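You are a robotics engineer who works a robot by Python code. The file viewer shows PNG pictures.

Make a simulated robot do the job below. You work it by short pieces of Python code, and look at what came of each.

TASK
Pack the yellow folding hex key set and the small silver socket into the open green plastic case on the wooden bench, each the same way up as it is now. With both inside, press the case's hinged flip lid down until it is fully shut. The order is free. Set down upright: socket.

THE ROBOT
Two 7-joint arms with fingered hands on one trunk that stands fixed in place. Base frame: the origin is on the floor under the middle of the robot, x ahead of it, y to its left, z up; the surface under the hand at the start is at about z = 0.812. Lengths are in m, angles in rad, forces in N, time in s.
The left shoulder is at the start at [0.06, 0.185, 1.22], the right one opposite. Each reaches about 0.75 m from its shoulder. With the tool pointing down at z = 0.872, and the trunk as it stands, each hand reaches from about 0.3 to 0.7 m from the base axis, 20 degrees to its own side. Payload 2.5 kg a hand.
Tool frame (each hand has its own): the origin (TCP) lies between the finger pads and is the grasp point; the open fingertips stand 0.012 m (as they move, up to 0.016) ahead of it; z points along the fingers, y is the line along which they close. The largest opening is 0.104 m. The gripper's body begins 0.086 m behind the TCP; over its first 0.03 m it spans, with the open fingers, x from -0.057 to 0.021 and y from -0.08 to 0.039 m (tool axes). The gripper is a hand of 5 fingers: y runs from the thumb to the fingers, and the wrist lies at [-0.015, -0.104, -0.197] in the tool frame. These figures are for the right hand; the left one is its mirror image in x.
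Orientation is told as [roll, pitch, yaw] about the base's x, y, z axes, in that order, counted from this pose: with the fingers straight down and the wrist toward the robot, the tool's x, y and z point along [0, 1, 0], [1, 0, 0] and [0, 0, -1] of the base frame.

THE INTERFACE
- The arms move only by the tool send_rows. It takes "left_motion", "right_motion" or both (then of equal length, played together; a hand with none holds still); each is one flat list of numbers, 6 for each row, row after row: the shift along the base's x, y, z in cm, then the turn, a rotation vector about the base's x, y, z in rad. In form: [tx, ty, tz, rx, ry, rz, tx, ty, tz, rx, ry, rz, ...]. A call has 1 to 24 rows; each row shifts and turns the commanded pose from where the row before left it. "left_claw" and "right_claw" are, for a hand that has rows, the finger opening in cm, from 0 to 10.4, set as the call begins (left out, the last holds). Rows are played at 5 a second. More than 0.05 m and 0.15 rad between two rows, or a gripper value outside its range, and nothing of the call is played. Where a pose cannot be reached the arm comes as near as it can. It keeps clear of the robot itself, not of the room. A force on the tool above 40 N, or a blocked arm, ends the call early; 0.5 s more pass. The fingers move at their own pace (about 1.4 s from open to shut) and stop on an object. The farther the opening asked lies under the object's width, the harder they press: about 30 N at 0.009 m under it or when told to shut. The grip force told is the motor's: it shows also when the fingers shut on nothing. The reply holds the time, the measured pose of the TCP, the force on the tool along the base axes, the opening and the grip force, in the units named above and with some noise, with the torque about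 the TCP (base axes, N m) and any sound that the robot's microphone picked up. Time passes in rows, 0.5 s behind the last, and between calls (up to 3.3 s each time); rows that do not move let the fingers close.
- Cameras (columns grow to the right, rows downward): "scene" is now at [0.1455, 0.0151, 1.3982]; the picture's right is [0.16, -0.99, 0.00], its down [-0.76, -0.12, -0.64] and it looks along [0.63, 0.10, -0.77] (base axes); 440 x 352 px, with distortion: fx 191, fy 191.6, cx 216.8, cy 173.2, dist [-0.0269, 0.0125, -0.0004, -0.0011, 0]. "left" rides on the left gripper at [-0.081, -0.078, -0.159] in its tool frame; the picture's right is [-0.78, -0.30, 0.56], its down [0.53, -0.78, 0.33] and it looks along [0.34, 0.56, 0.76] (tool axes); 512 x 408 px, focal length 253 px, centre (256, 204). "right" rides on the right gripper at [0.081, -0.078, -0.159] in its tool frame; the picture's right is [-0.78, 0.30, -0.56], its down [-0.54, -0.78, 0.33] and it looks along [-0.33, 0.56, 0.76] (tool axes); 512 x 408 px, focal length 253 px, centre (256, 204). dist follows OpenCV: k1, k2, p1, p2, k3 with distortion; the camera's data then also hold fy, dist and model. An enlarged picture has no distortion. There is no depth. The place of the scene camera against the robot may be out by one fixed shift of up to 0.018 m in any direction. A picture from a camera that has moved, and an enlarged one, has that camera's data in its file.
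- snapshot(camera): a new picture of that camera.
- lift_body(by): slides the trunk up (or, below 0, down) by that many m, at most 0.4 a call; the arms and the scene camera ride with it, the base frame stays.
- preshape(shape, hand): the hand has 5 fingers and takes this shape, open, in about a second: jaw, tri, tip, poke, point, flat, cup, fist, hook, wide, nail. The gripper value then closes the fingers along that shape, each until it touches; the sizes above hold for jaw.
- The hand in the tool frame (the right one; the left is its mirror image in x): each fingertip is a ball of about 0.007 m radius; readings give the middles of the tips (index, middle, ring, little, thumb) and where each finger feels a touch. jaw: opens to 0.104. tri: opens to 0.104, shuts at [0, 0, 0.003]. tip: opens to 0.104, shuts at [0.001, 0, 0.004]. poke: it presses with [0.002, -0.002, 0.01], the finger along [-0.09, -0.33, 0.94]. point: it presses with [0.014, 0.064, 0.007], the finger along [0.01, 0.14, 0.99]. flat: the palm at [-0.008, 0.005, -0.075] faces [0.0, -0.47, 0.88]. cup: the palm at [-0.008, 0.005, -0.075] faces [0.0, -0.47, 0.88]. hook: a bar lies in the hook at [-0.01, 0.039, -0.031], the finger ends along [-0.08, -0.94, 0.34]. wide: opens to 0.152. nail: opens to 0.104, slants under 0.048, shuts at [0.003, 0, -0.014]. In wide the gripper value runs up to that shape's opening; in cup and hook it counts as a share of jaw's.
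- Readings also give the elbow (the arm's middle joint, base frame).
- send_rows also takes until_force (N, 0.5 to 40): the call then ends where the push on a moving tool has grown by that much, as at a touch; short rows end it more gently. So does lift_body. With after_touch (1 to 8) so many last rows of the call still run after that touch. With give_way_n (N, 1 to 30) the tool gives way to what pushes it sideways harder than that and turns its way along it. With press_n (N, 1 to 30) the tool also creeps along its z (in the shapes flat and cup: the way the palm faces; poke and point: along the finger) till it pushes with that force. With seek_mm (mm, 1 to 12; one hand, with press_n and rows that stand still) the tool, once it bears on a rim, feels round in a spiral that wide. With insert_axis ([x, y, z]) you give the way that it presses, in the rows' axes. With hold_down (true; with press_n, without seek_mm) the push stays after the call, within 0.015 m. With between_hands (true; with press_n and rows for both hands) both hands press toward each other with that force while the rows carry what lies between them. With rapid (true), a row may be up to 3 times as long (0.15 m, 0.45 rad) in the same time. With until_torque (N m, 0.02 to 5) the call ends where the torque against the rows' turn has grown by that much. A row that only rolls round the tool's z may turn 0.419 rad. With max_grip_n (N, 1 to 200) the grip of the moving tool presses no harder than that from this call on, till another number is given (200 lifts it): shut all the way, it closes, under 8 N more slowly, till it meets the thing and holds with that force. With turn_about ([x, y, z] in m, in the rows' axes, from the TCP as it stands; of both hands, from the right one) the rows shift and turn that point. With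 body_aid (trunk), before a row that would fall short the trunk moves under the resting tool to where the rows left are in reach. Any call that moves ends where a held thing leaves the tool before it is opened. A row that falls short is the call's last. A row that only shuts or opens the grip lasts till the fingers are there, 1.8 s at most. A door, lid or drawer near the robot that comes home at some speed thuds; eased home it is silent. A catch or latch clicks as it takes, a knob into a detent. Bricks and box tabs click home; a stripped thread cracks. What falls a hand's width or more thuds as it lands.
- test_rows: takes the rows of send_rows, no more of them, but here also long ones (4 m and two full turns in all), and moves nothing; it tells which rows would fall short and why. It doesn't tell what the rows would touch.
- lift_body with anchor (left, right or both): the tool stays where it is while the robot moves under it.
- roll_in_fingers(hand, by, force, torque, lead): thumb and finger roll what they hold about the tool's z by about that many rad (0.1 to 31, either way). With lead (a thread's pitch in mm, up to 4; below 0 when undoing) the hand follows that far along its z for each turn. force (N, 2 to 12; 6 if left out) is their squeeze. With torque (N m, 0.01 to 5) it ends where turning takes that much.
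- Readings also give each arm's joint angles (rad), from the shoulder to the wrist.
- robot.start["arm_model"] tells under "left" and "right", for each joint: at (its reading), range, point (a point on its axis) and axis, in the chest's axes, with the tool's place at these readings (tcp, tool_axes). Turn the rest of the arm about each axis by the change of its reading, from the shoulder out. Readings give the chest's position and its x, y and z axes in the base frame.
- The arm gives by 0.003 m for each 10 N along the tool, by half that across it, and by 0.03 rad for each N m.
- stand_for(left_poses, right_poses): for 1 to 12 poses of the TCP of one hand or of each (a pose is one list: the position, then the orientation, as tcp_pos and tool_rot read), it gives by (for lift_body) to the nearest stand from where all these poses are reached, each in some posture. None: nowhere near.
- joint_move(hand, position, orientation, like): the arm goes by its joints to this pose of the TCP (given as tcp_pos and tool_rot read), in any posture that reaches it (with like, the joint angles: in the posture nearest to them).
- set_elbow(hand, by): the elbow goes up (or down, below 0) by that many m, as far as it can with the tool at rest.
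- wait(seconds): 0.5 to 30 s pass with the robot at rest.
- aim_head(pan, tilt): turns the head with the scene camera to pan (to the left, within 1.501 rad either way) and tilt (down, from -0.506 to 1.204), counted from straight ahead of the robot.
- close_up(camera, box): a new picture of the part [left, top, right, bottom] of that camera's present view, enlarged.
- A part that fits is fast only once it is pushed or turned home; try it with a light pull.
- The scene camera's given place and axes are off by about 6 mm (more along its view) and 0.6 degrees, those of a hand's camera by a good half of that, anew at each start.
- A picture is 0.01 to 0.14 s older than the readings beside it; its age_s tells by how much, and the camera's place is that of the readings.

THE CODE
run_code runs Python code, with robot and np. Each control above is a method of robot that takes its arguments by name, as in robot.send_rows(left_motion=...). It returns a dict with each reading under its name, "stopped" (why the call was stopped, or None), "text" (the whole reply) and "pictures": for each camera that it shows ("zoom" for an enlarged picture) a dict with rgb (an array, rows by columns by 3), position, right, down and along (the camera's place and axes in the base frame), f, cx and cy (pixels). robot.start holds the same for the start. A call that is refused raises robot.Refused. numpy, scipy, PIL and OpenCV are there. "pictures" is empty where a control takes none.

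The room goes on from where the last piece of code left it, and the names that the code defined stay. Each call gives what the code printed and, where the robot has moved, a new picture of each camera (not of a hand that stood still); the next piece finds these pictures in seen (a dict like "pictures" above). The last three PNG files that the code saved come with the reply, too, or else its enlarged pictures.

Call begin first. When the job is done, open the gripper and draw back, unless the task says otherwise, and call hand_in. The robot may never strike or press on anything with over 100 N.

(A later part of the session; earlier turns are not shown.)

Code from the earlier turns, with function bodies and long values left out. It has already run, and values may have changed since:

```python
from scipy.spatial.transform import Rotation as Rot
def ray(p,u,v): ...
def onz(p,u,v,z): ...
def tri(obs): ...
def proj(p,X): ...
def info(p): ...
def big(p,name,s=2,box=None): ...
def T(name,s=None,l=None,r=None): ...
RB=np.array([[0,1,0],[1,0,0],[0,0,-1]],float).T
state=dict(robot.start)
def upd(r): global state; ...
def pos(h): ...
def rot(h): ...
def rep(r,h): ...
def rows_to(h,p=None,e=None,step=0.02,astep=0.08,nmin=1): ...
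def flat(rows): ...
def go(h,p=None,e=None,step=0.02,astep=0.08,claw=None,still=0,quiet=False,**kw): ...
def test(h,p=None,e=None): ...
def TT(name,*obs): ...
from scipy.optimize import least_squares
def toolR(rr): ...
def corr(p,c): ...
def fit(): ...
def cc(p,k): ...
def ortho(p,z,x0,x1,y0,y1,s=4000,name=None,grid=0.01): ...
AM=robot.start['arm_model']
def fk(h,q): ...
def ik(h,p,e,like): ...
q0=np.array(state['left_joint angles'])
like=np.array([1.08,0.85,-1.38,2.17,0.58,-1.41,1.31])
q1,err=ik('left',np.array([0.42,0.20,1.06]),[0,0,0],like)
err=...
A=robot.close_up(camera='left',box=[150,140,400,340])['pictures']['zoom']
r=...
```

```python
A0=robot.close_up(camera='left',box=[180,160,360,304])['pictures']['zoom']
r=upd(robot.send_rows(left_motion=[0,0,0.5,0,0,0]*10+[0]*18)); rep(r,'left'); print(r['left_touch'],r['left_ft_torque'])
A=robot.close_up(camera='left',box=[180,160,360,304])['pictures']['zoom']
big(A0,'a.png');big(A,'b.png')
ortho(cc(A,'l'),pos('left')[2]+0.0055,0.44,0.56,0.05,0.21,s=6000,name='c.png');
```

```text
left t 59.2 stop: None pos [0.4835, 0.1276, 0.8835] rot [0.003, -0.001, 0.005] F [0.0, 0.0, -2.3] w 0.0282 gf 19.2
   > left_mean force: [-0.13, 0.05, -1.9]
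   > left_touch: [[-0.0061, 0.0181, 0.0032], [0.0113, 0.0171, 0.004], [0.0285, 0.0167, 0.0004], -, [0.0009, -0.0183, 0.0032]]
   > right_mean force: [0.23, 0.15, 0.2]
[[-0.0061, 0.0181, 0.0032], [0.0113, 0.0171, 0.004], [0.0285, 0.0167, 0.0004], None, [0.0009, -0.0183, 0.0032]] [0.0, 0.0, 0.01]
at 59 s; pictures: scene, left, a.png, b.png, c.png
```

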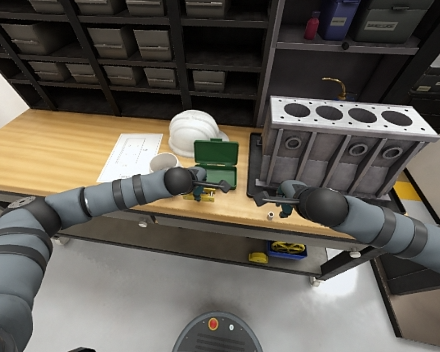

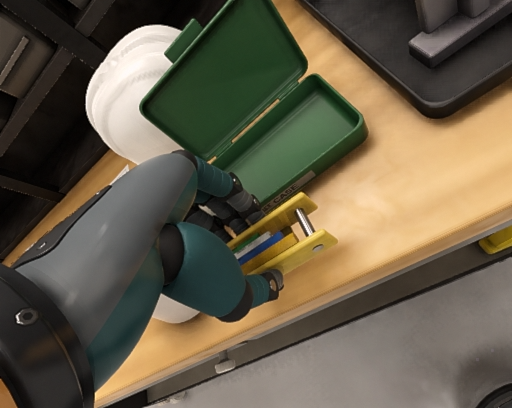

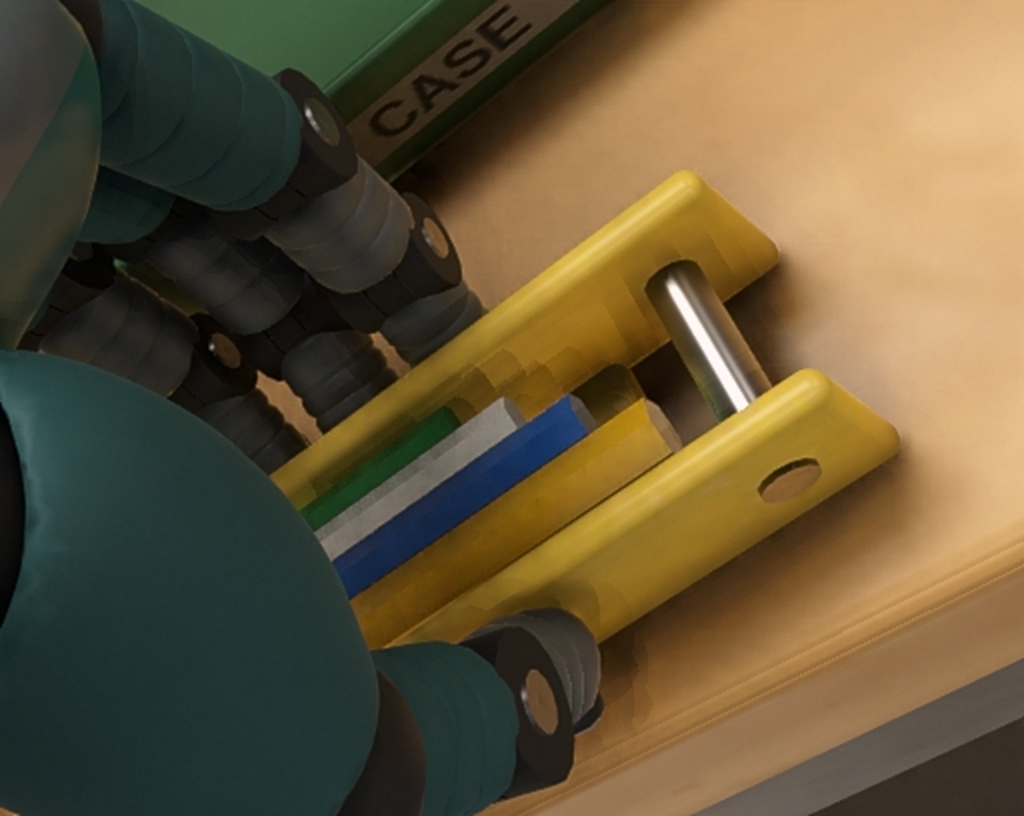

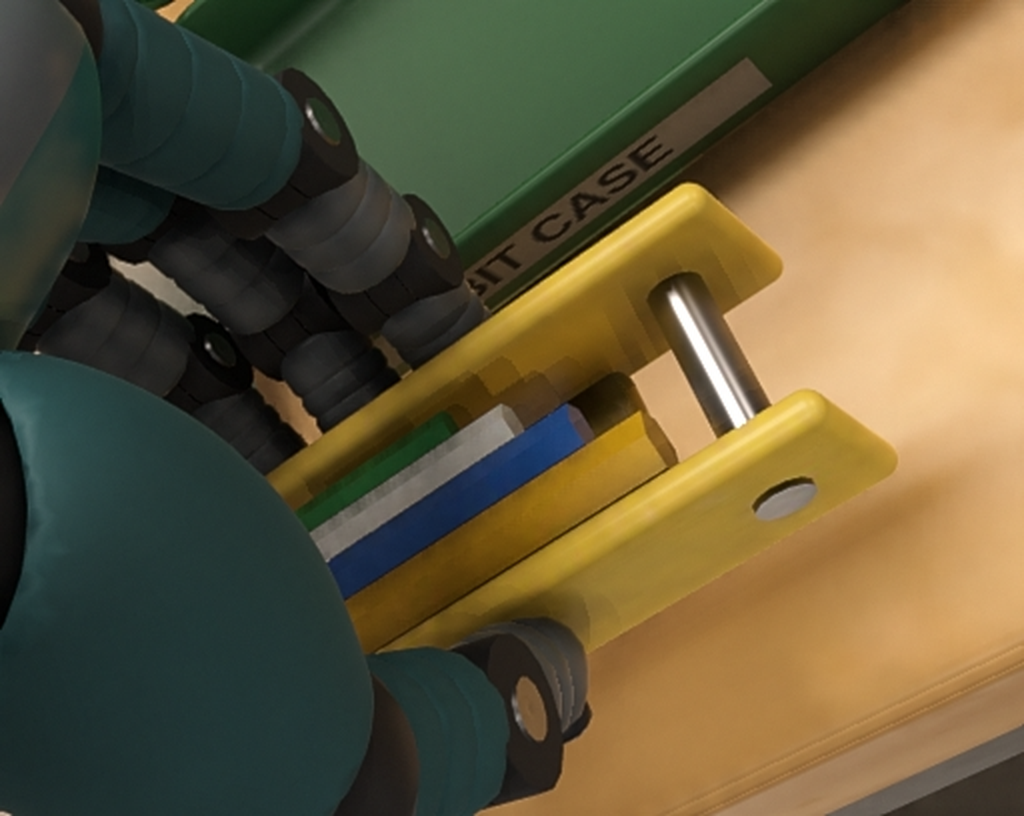

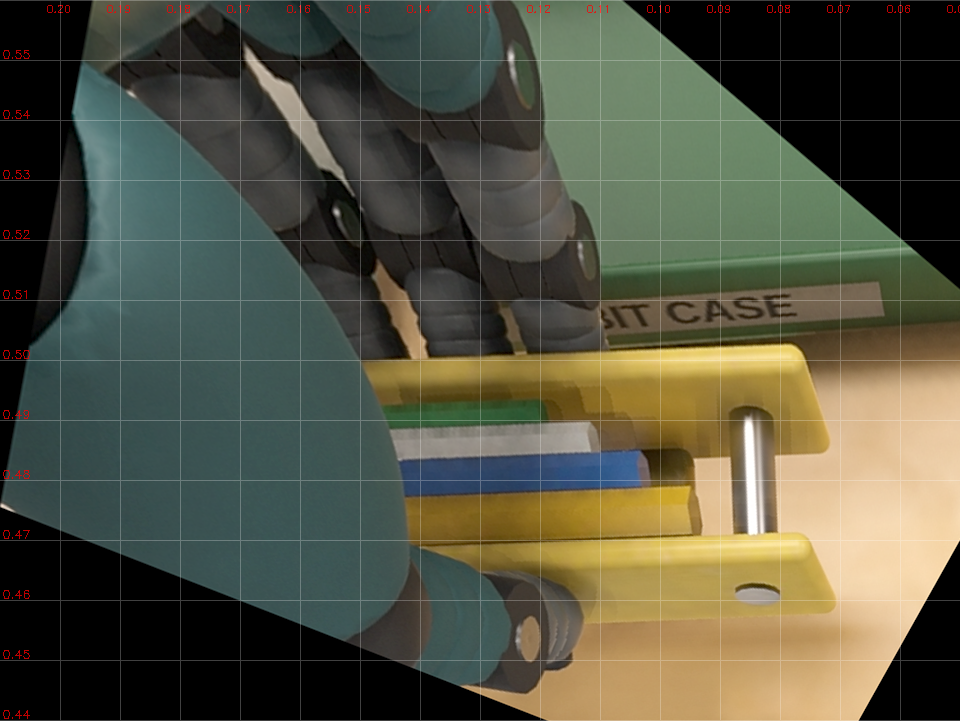

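```python
r=go('left',[0.594,0.115,0.882],[0,0,0.045],step=0.008,until_force=4,still=2); print(r['left_touch'])
A=robot.close_up(camera='left',box=[130,120,400,336])['pictures']['zoom']
B=robot.close_up(camera='scene',box=[170,125,260,215])['pictures']['zoom']
big(A,'a.png');big(B,'b.png')
ortho(cc(A,'l'),0.842,0.52,0.68,-0.01,0.22,name='c.png');
```

```text
left t 64.4 stop: None pos [0.5932, 0.1139, 0.882] rot [0.002, 0.0, 0.041] F [0.2, 1.0, -0.8] w 0.0282 gf 20.2
   > left_mean force: [0.19, -0.2, -2.13]
   > left_touch: [[-0.0062, 0.0173, 0.0039], [0.0109, 0.0175, 0.004], [0.0273, 0.0172, 0.0003], -, [0.0013, -0.0179, 0.0029]]
   > right_mean force: [-0.01, -0.05, -0.26]
[[-0.0062, 0.0173, 0.0039], [0.0109, 0.0175, 0.004], [0.0273, 0.0172, 0.0003], None, [0.0013, -0.0179, 0.0029]]
at 64 s; pictures: scene, left, a.png, b.png, c.png
```

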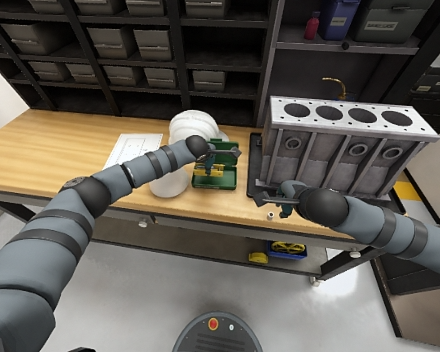

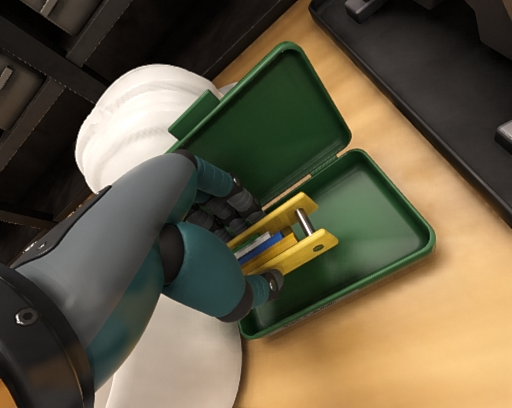

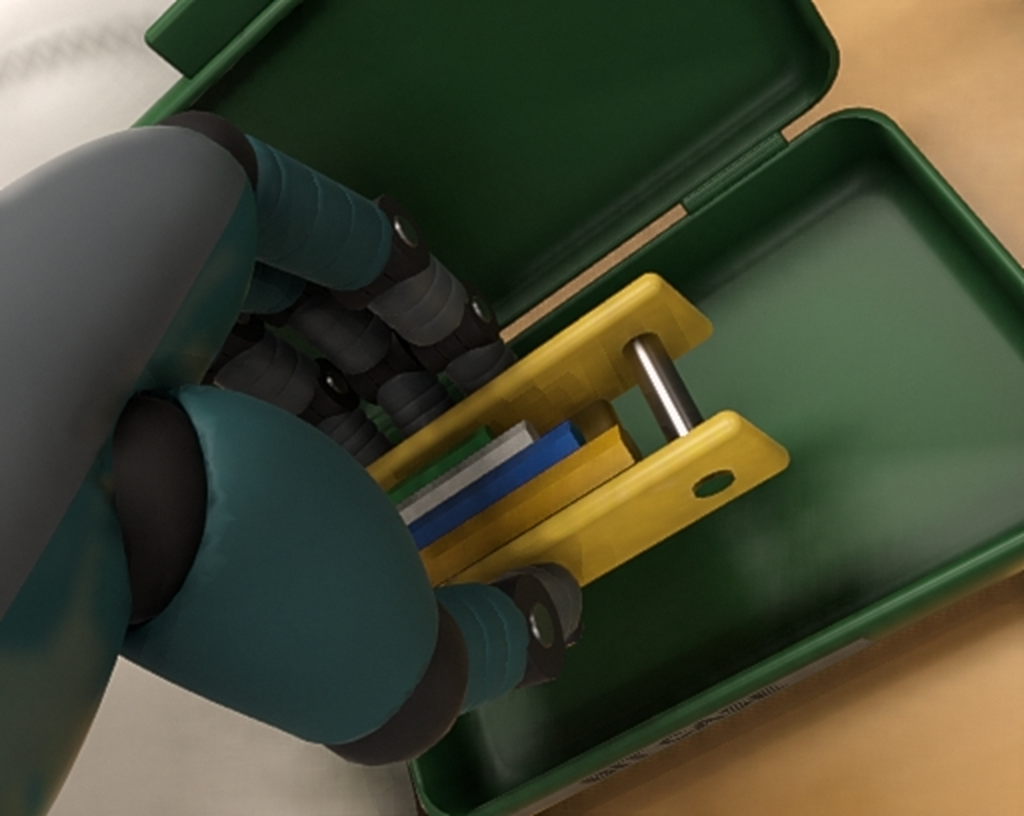

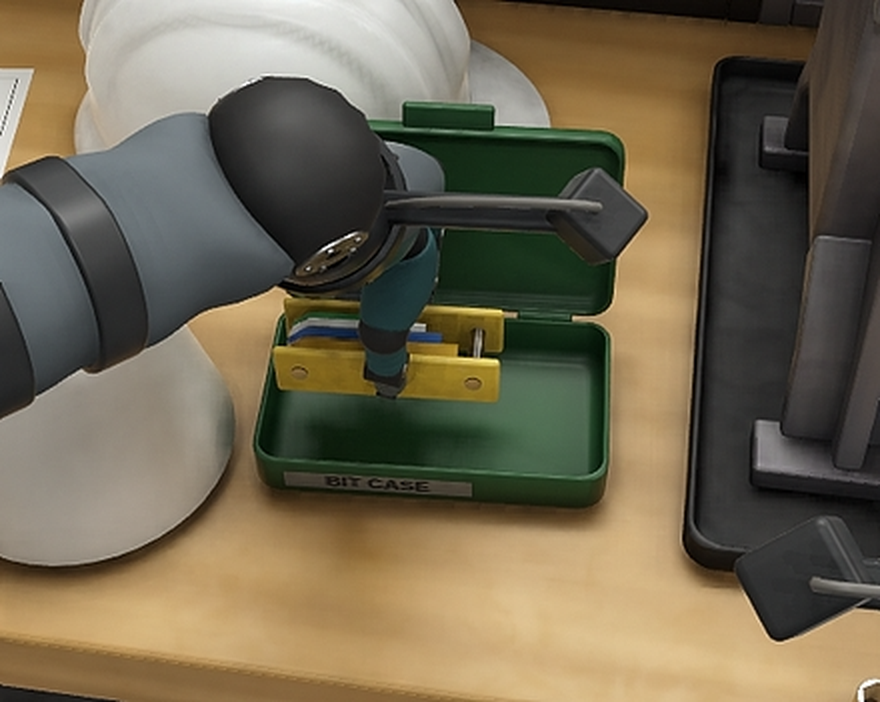

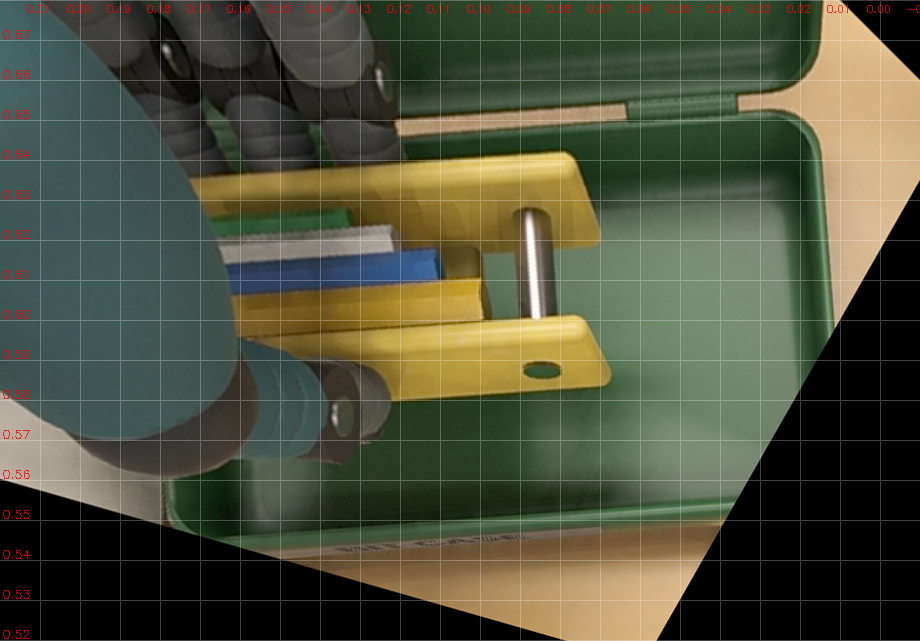

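```python
r=upd(robot.send_rows(left_motion=[0.02,0,-0.5,0,0,0]*7,until_force=3)); rep(r,'left')
if not r['stopped']:
    r=upd(robot.send_rows(left_motion=[0,0,-0.12,0,0,0]*16,until_force=3)); rep(r,'left')
r=upd(robot.wait(seconds=0.5)); rep(r,'left')
A=robot.close_up(camera='left',box=[130,120,400,336])['pictures']['zoom']
B=robot.close_up(camera='scene',box=[170,125,260,215])['pictures']['zoom']
big(A,'a.png');big(B,'b.png')
```

```text
left t 66.4 stop: None pos [0.5942, 0.1131, 0.8467] rot [0.004, 0.0, 0.041] F [0.7, 0.5, -1.3] w 0.0285 gf 19.9
   > left_touch: [[-0.0061, 0.0184, 0.0046], [0.0103, 0.0165, 0.0034], [0.0278, 0.0181, -0.0006], -, [0.0013, -0.0179, 0.0031]]
left t 69.2 stop: stopped in row 11 (left hand): the force on the tool changed by as much as was asked; the commanded pose now lies on the row's line, as far along as the tool got pos [0.5947, 0.1138, 0.8381] rot [0.004, 0.0, 0.041] F [-0.5, 0.8, -0.2] w 0.0283 gf 19.7
   > left_touch: [[-0.0059, 0.0184, 0.0045], [0.0114, 0.0166, 0.0038], [0.0278, 0.0168, 0.0], [0.0424, 0.0161, -0.006], [0.001, -0.0191, 0.0033]]
left t 69.7 stop: None pos [0.5942, 0.1139, 0.8381] rot [0.002, 0.0, 0.041] F [0.9, -0.7, -0.7] w 0.0283 gf 19.8
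   > left_mean force: [0.1, -0.11, -0.65]
   > left_touch: [[-0.0059, 0.0176, 0.0039], [0.0113, 0.0168, 0.0033], [0.0273, 0.0175, 0.0006], [0.0429, 0.0157, -0.0057], [0.0008, -0.0188, 0.0034]]
   > right_mean force: [0.2, -0.35, 0.01]
at 70 s; pictures: scene, left, a.png, b.png
```

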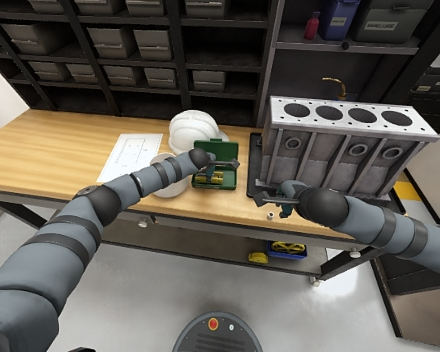

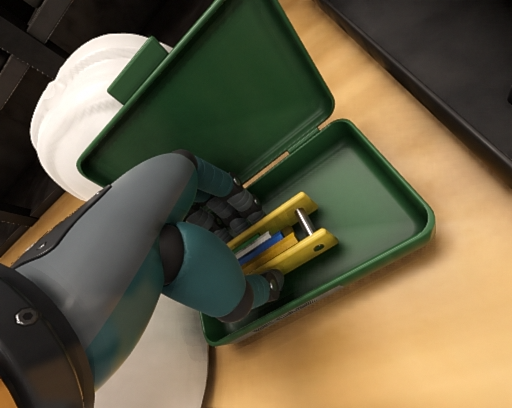

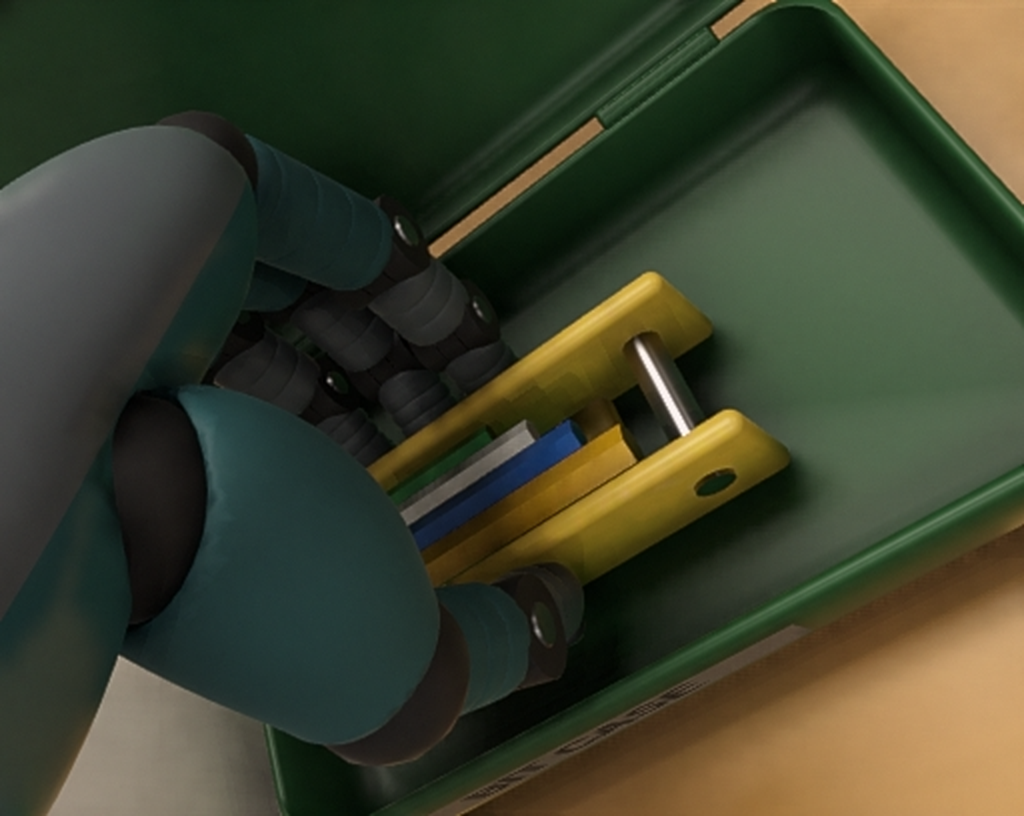

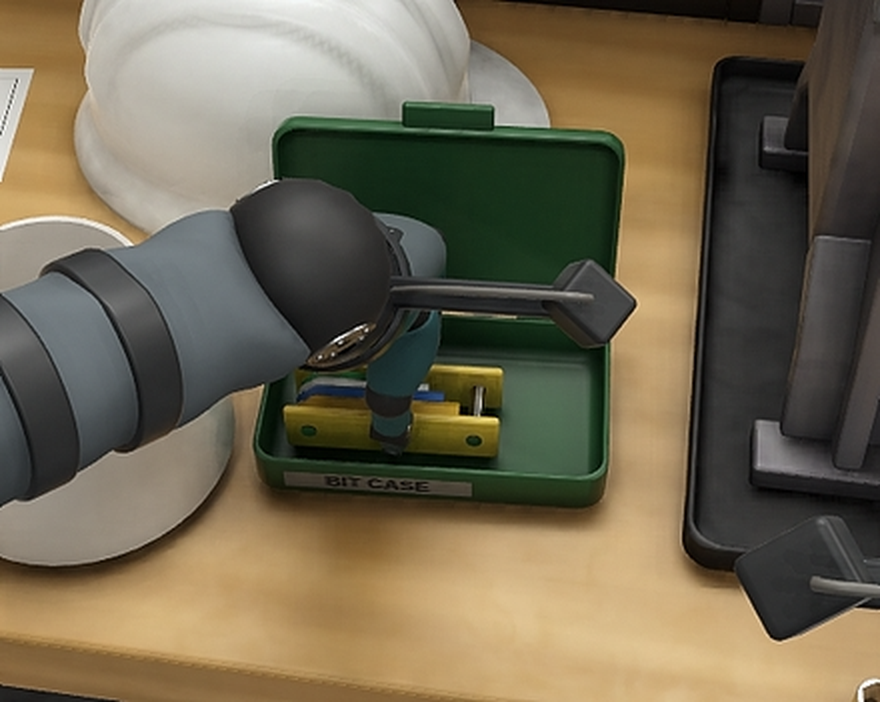

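```python
r=upd(robot.send_rows(left_motion=[0,0,-0.06,0,0,0]+[0]*18)); rep(r,'left')
r=upd(robot.send_rows(left_motion=[0]*30,left_claw=4.7)); rep(r,'left'); print(r['left_fingertips'])
r=upd(robot.send_rows(left_motion=[0,0,0.5,0,0,0]*6+[0,0,1.0,0,0,0]*6,until_force=4)); rep(r,'left')
A=robot.close_up(camera='left',box=[130,120,400,336])['pictures']['zoom']
B=robot.close_up(camera='scene',box=[170,125,260,215])['pictures']['zoom']
big(A,'a.png');big(B,'b.png')
```

```text
left t 71.0 stop: None pos [0.5942, 0.1138, 0.838] rot [0.004, -0.002, 0.041] F [0.7, -0.5, 0.1] w 0.0283 gf 20.3
   > left_mean force: [0.1, -0.26, -0.59]
   > left_touch: [[-0.0062, 0.0177, 0.005], [0.0109, 0.0173, 0.005], [0.027, 0.0174, -0.0002], [0.0425, 0.0166, -0.0065], [0.0001, -0.0188, 0.0026]]
   > right_mean force: [0.26, -0.29, 0.33]
left t 73.0 stop: None pos [0.5939, 0.1139, 0.837] rot [0.002, 0.0, 0.041] F [0.8, -0.3, 0.9] w 0.0469 gf 0.0
   > left_mean force: [0.46, 0.08, 0.54]
   > left_touch: [-, -, -, -, [-0.0002, -0.0411, -0.0037]]
   > right_mean force: [0.02, -0.13, -0.11]
[[-0.006, 0.0311, 0.0038], [0.0113, 0.0308, 0.0043], [0.0275, 0.0303, -0.0005], [0.0433, 0.0345, -0.0117], [-0.0002, -0.0305, 0.0024]]
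left t 77.1 stop: None pos [0.5953, 0.1153, 0.9263] rot [0.004, 0.0, 0.041] F [0.1, 1.4, -0.3] w 0.0471 gf 0.1
at 77 s; pictures: scene, left, a.png, b.png
```

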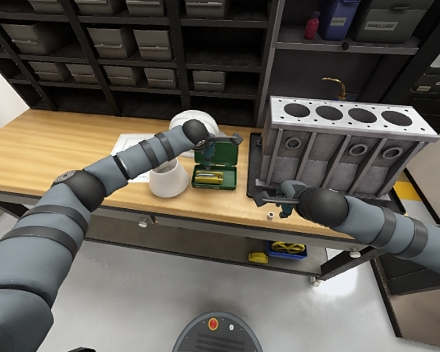

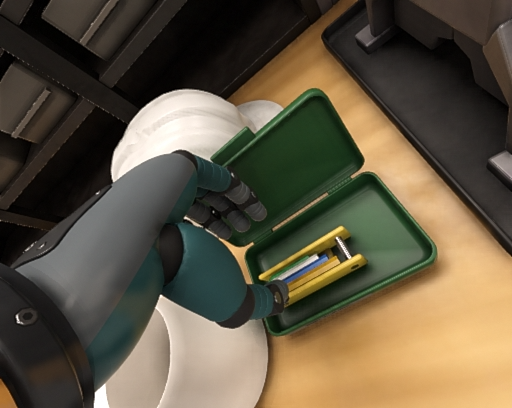

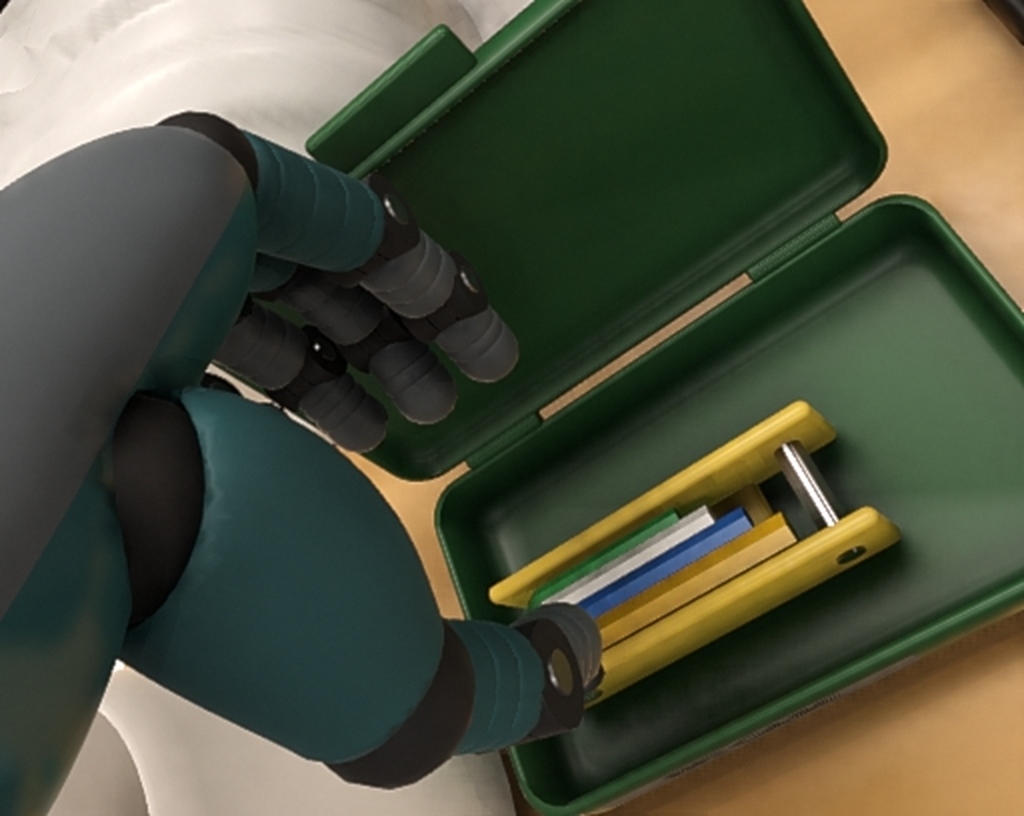

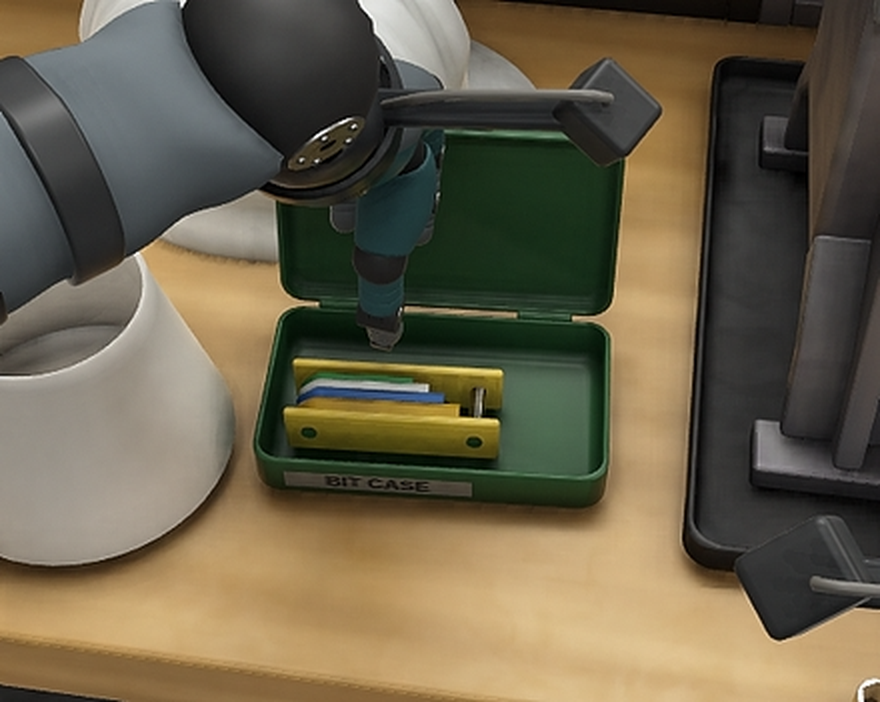

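```python
r=go('left',[0.54,0.12,1.0],[0,0,0])
r=go('left',[0.42,0.26,1.03],[0,0,0])
r=go('right',[0.462,-0.1123,0.875],[0,0,0],step=0.01,claw=3.8,still=2)
print(r['right_fingertips'])
A=robot.close_up(camera='right',box=[180,190,320,302])['pictures']['zoom']
big(A,'a.png')
for f in r['right_fingertips']: print(proj(cc(A,'r'),pos('right')+toolR(rot('right'))@np.array(f))*2)
ortho(cc(A,'r'),0.840,0.43,0.50,-0.15,-0.07,s=10000,name='c.png');
```

```text
left t 78.6 stop: None pos [0.5382, 0.1193, 1.0003] rot [-0.005, 0.003, 0.001] F [0.1, 0.3, 0.2] w 0.0471 gf 0.0
left t 81.9 stop: None pos [0.4201, 0.2584, 1.03] rot [0.003, -0.006, 0.0] F [-0.4, -0.1, 0.2] w 0.0471 gf 0.0
right t 83.9 stop: None pos [0.4611, -0.1126, 0.875] rot [-0.001, 0.003, 0.001] F [0.3, -0.7, 0.4] w 0.0366 gf 0.0
   > left_mean force: [-0.32, 0.1, 0.03]
   > right_mean force: [0.12, 0.09, 0.03]
[[0.0079, 0.0257, 0.0038], [-0.0092, 0.0258, 0.0033], [-0.0246, -0.0073, -0.0551], [-0.037, -0.0071, -0.0618], [0.0002, -0.0262, 0.0035]]
[492.09742598 206.5623354 ]
[610.33151733 280.93507582]
[1035.15756694  515.32271814]
[1196.69344467  568.38245238]
[387.5417332 667.6795184]
at 84 s; pictures: scene, right, left, a.png, c.png
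```

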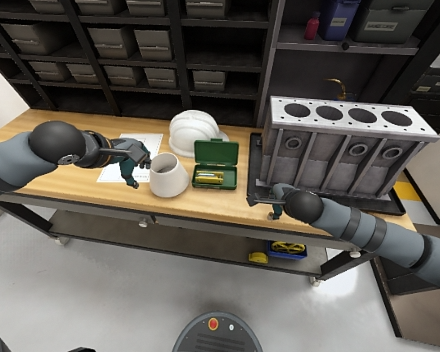

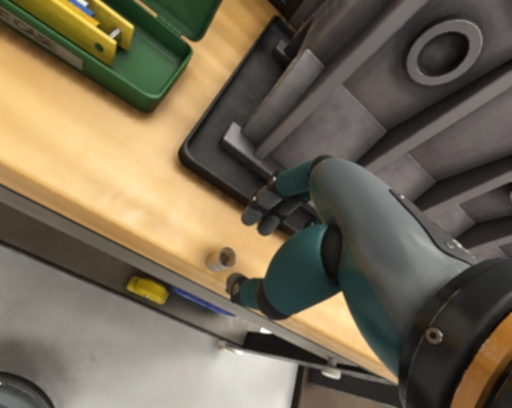

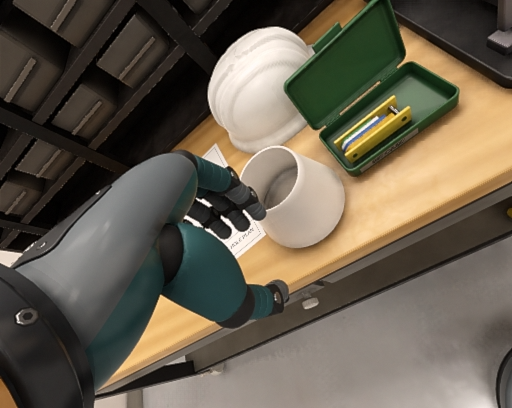

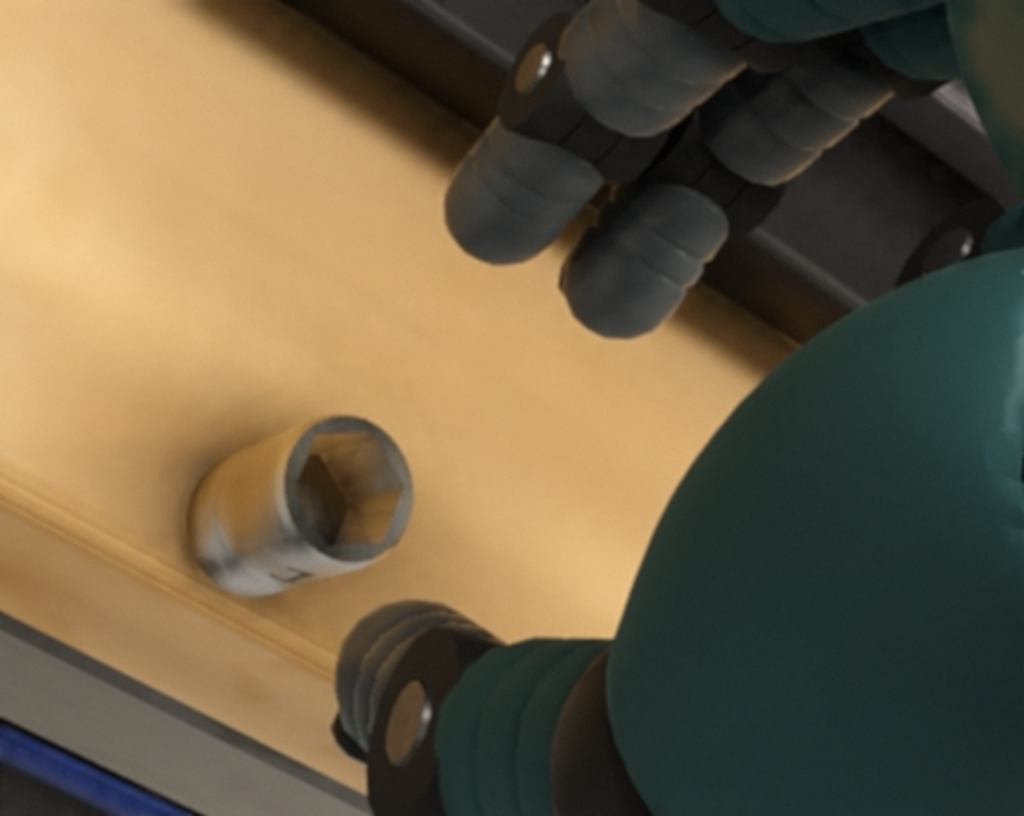

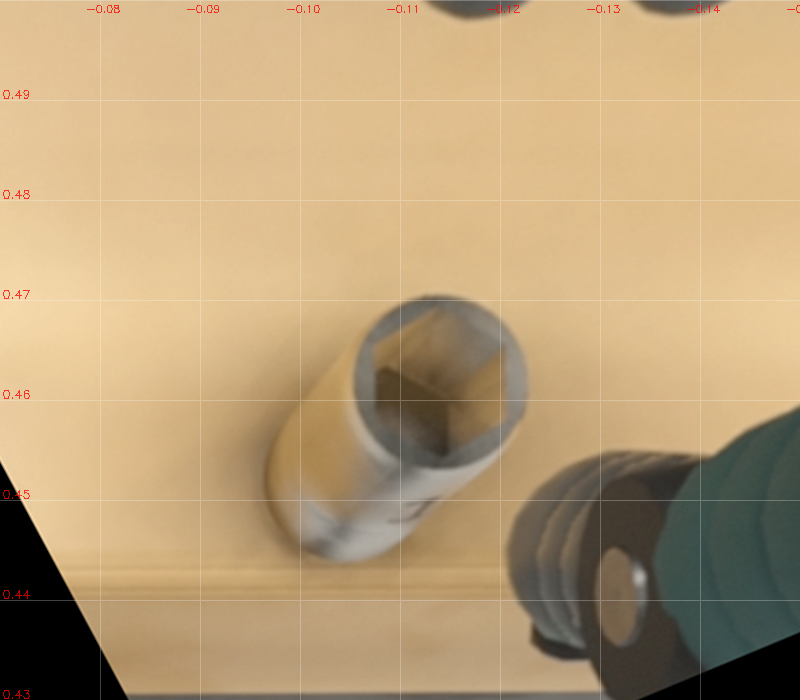

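```python
r=go('right',[0.4620,-0.1133,0.8335],[0,0,0],step=0.005,until_force=2.5,still=2)
r=upd(robot.wait(seconds=0.5)); rep(r,'right')
A=robot.close_up(camera='right',box=[180,190,320,302])['pictures']['zoom']
big(A,'a.png')
for f in r['right_fingertips']: print(proj(cc(A,'r'),pos('right')+toolR(rot('right'))@np.array(f))*2)
ortho(cc(A,'r'),0.840,0.43,0.50,-0.15,-0.07,s=10000,name='c.png');
ortho(cc(A,'r'),0.830,0.42,0.50,-0.15,-0.07,s=10000,name='b.png');
```

```text
right t 86.3 stop: None pos [0.4621, -0.1122, 0.8324] rot [0.001, -0.005, 0.002] F [0.1, 0.8, -1.0] w 0.0366 gf 0.0
   > left_mean force: [-0.24, 0.42, 0.14]
   > right_mean force: [0.14, 0.04, 0.06]
right t 86.8 stop: None pos [0.4622, -0.1125, 0.8326] rot [-0.001, -0.005, 0.001] F [-0.6, -1.0, 0.6] w 0.0366 gf 0.2
   > left_mean force: [-0.08, -0.19, 0.13]
   > right_mean force: [-0.08, 0.13, -0.16]
[490.04501533 210.92355064]
[608.70402604 285.45217678]
[1033.56921633  523.29396424]
[1195.82979048  576.78491226]
[384.17098372 674.2813931 ]
at 87 s; pictures: scene, right, a.png, c.png, b.png
```

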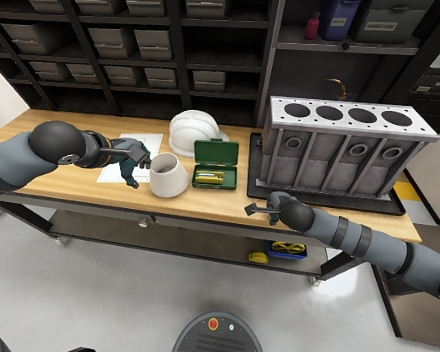

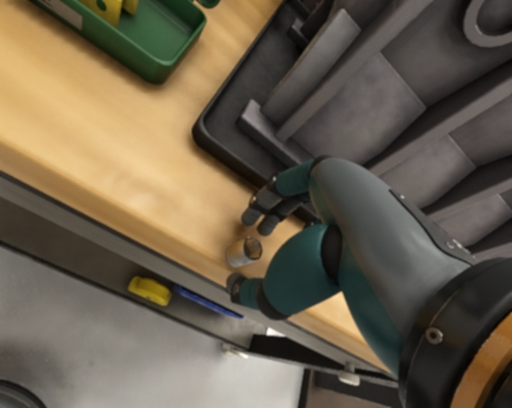

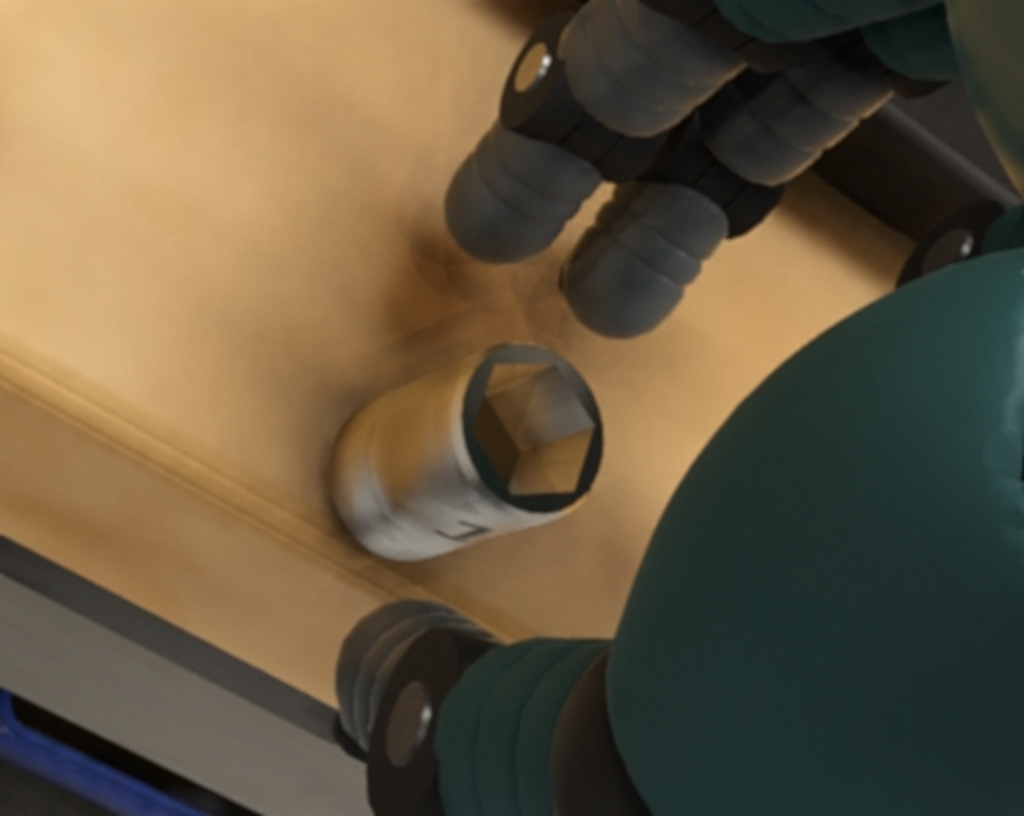

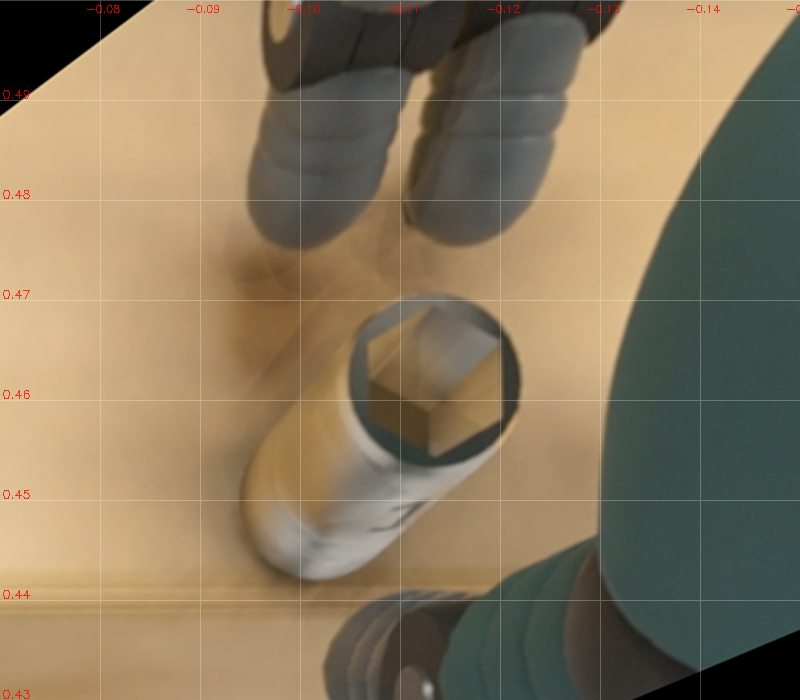

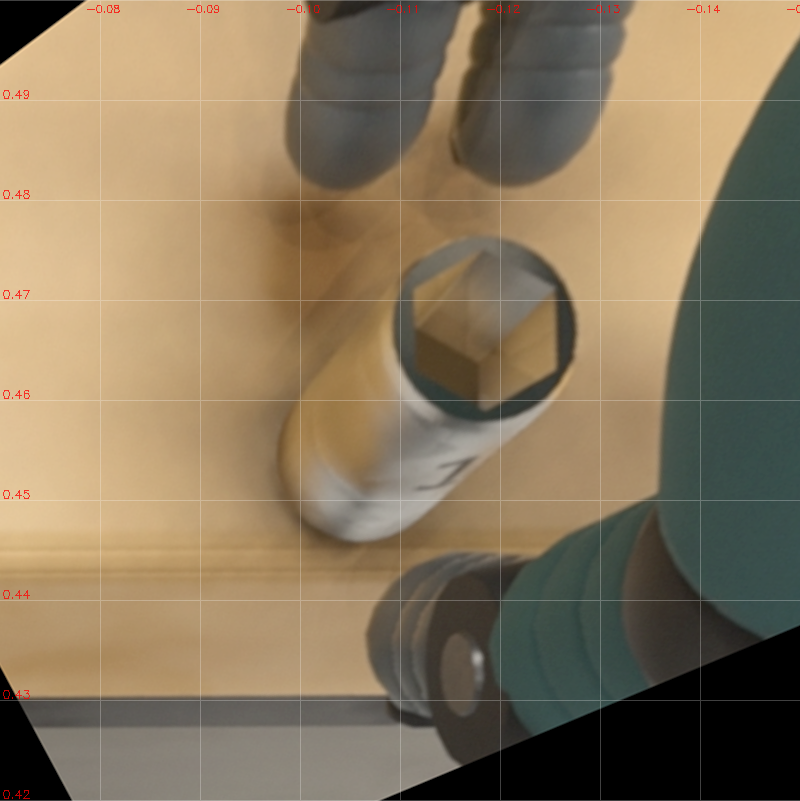

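```python
r=upd(robot.send_rows(right_motion=[-0.17,-0.04,0,0,0,0]+[0]*18,right_claw=2.5)); rep(r,'right'); print(r['right_fingertips'])
r=upd(robot.send_rows(right_motion=[0]*6*10,right_claw=0.3,max_grip_n=7)); rep(r,'right'); print(r['right_fingertips'])
A0=robot.close_up(camera='right',box=[180,190,320,302])['pictures']['zoom']
big(A0,'a.png')
ortho(cc(A0,'r'),0.840,0.43,0.50,-0.15,-0.07,s=10000,name='c.png');
```

```text
right t 88.1 stop: None pos [0.4617, -0.113, 0.8339] rot [-0.001, -0.005, 0.001] F [0.9, 0.3, 0.0] w 0.0239 gf 0.2
   > left_mean force: [0.03, 0.01, 0.09]
   > right_mean force: [-0.12, -0.26, -0.09]
[[0.008, 0.0192, 0.0038], [-0.009, 0.0187, 0.0033], [-0.0247, -0.0072, -0.0556], [-0.037, -0.0076, -0.062], [-0.0002, -0.0191, 0.0029]]
right t 90.8 stop: None pos [0.4617, -0.1129, 0.8339] rot [-0.001, -0.005, 0.001] F [0.0, 0.7, -0.5] w 0.0107 gf 4.9
   > left_mean force: [0.04, -0.15, -0.08]
   > right_mean force: [-0.11, 0.14, 0.35]
   > right_touch: [[0.0063, 0.007, 0.0055], [-0.006, 0.0073, 0.0034], -, -, [0.0017, -0.0082, 0.0025]]
[[0.0098, 0.0137, 0.0048], [-0.0082, 0.0115, 0.0039], [-0.0254, -0.0047, -0.0641], [-0.037, -0.0058, -0.069], [-0.0002, -0.0141, 0.0024]]
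at 91 s; pictures: scene, right, a.png, c.png
```

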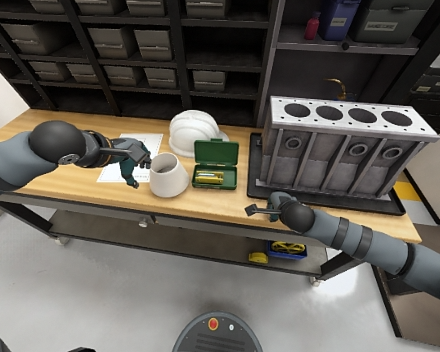

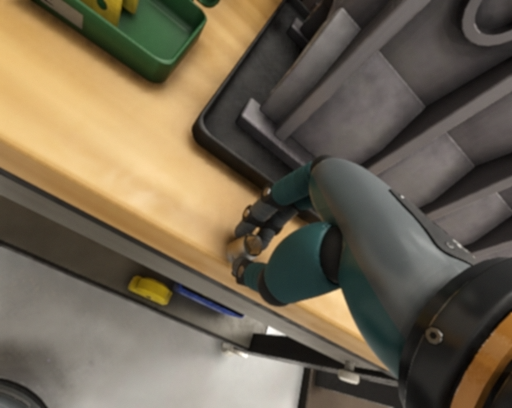

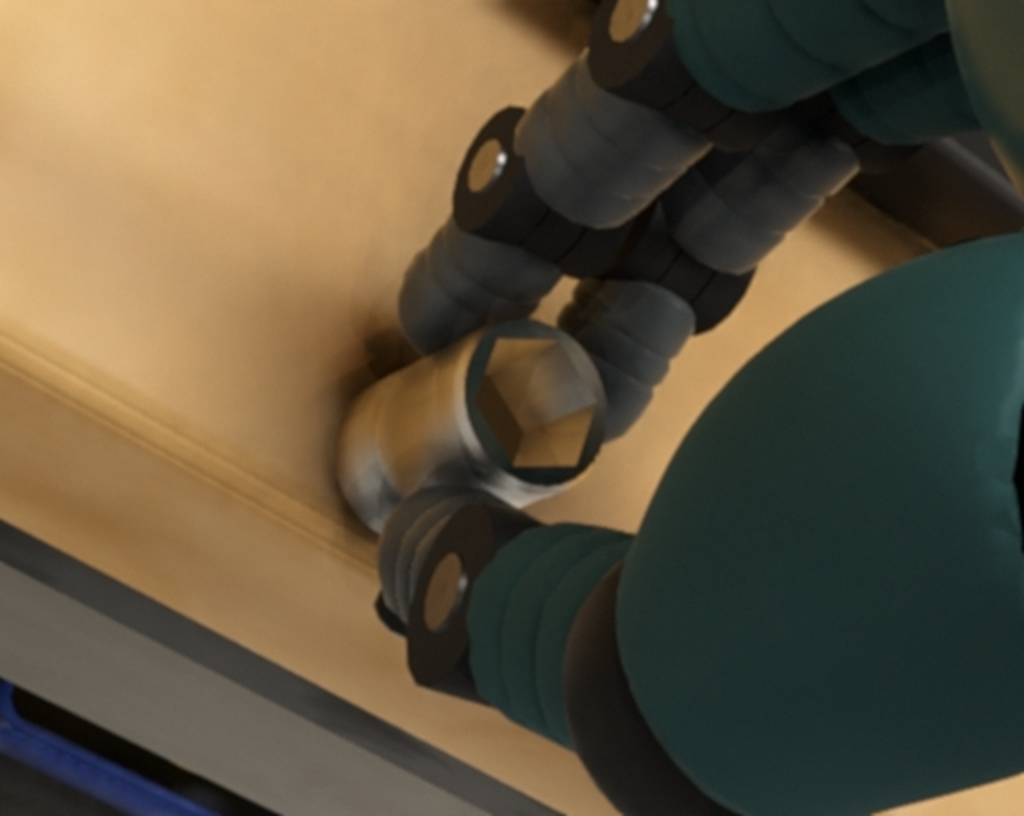

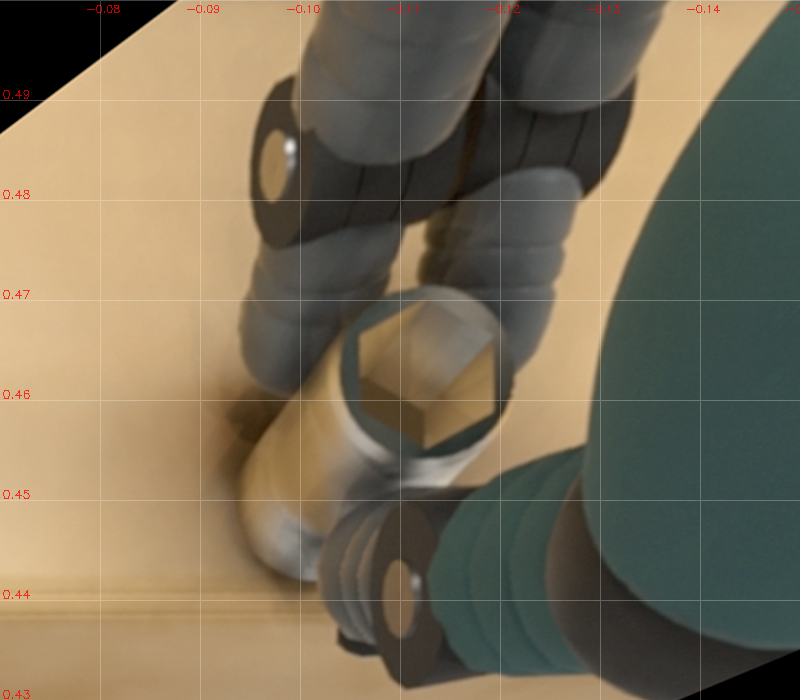

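```python
r=upd(robot.send_rows(right_motion=[0,0,0.3,0,0,0]*4+[0]*12)); rep(r,'right'); print(r['right_fingertips'])
A=robot.close_up(camera='right',box=[180,190,320,302])['pictures']['zoom']
big(A,'a.png')
B=robot.close_up(camera='scene',box=[240,180,310,236])['pictures']['zoom']
big(B,'b.png')
```

```text
right t 92.1 stop: None pos [0.4603, -0.1133, 0.8462] rot [0.001, -0.005, 0.001] F [0.5, -0.7, -0.3] w 0.0107 gf 4.4
   > left_mean force: [0.06, 0.02, 0.05]
   > right_mean force: [-0.28, 0.4, -0.03]
   > right_touch: [[0.0063, 0.0078, 0.0034], [-0.0054, 0.0069, 0.0036], -, -, [0.0021, -0.0088, 0.0032]]
[[0.0098, 0.0137, 0.0048], [-0.0082, 0.0115, 0.0039], [-0.0254, -0.0047, -0.0641], [-0.037, -0.0058, -0.069], [-0.0002, -0.0141, 0.0024]]
at 92 s; pictures: scene, right, a.png, b.png
```

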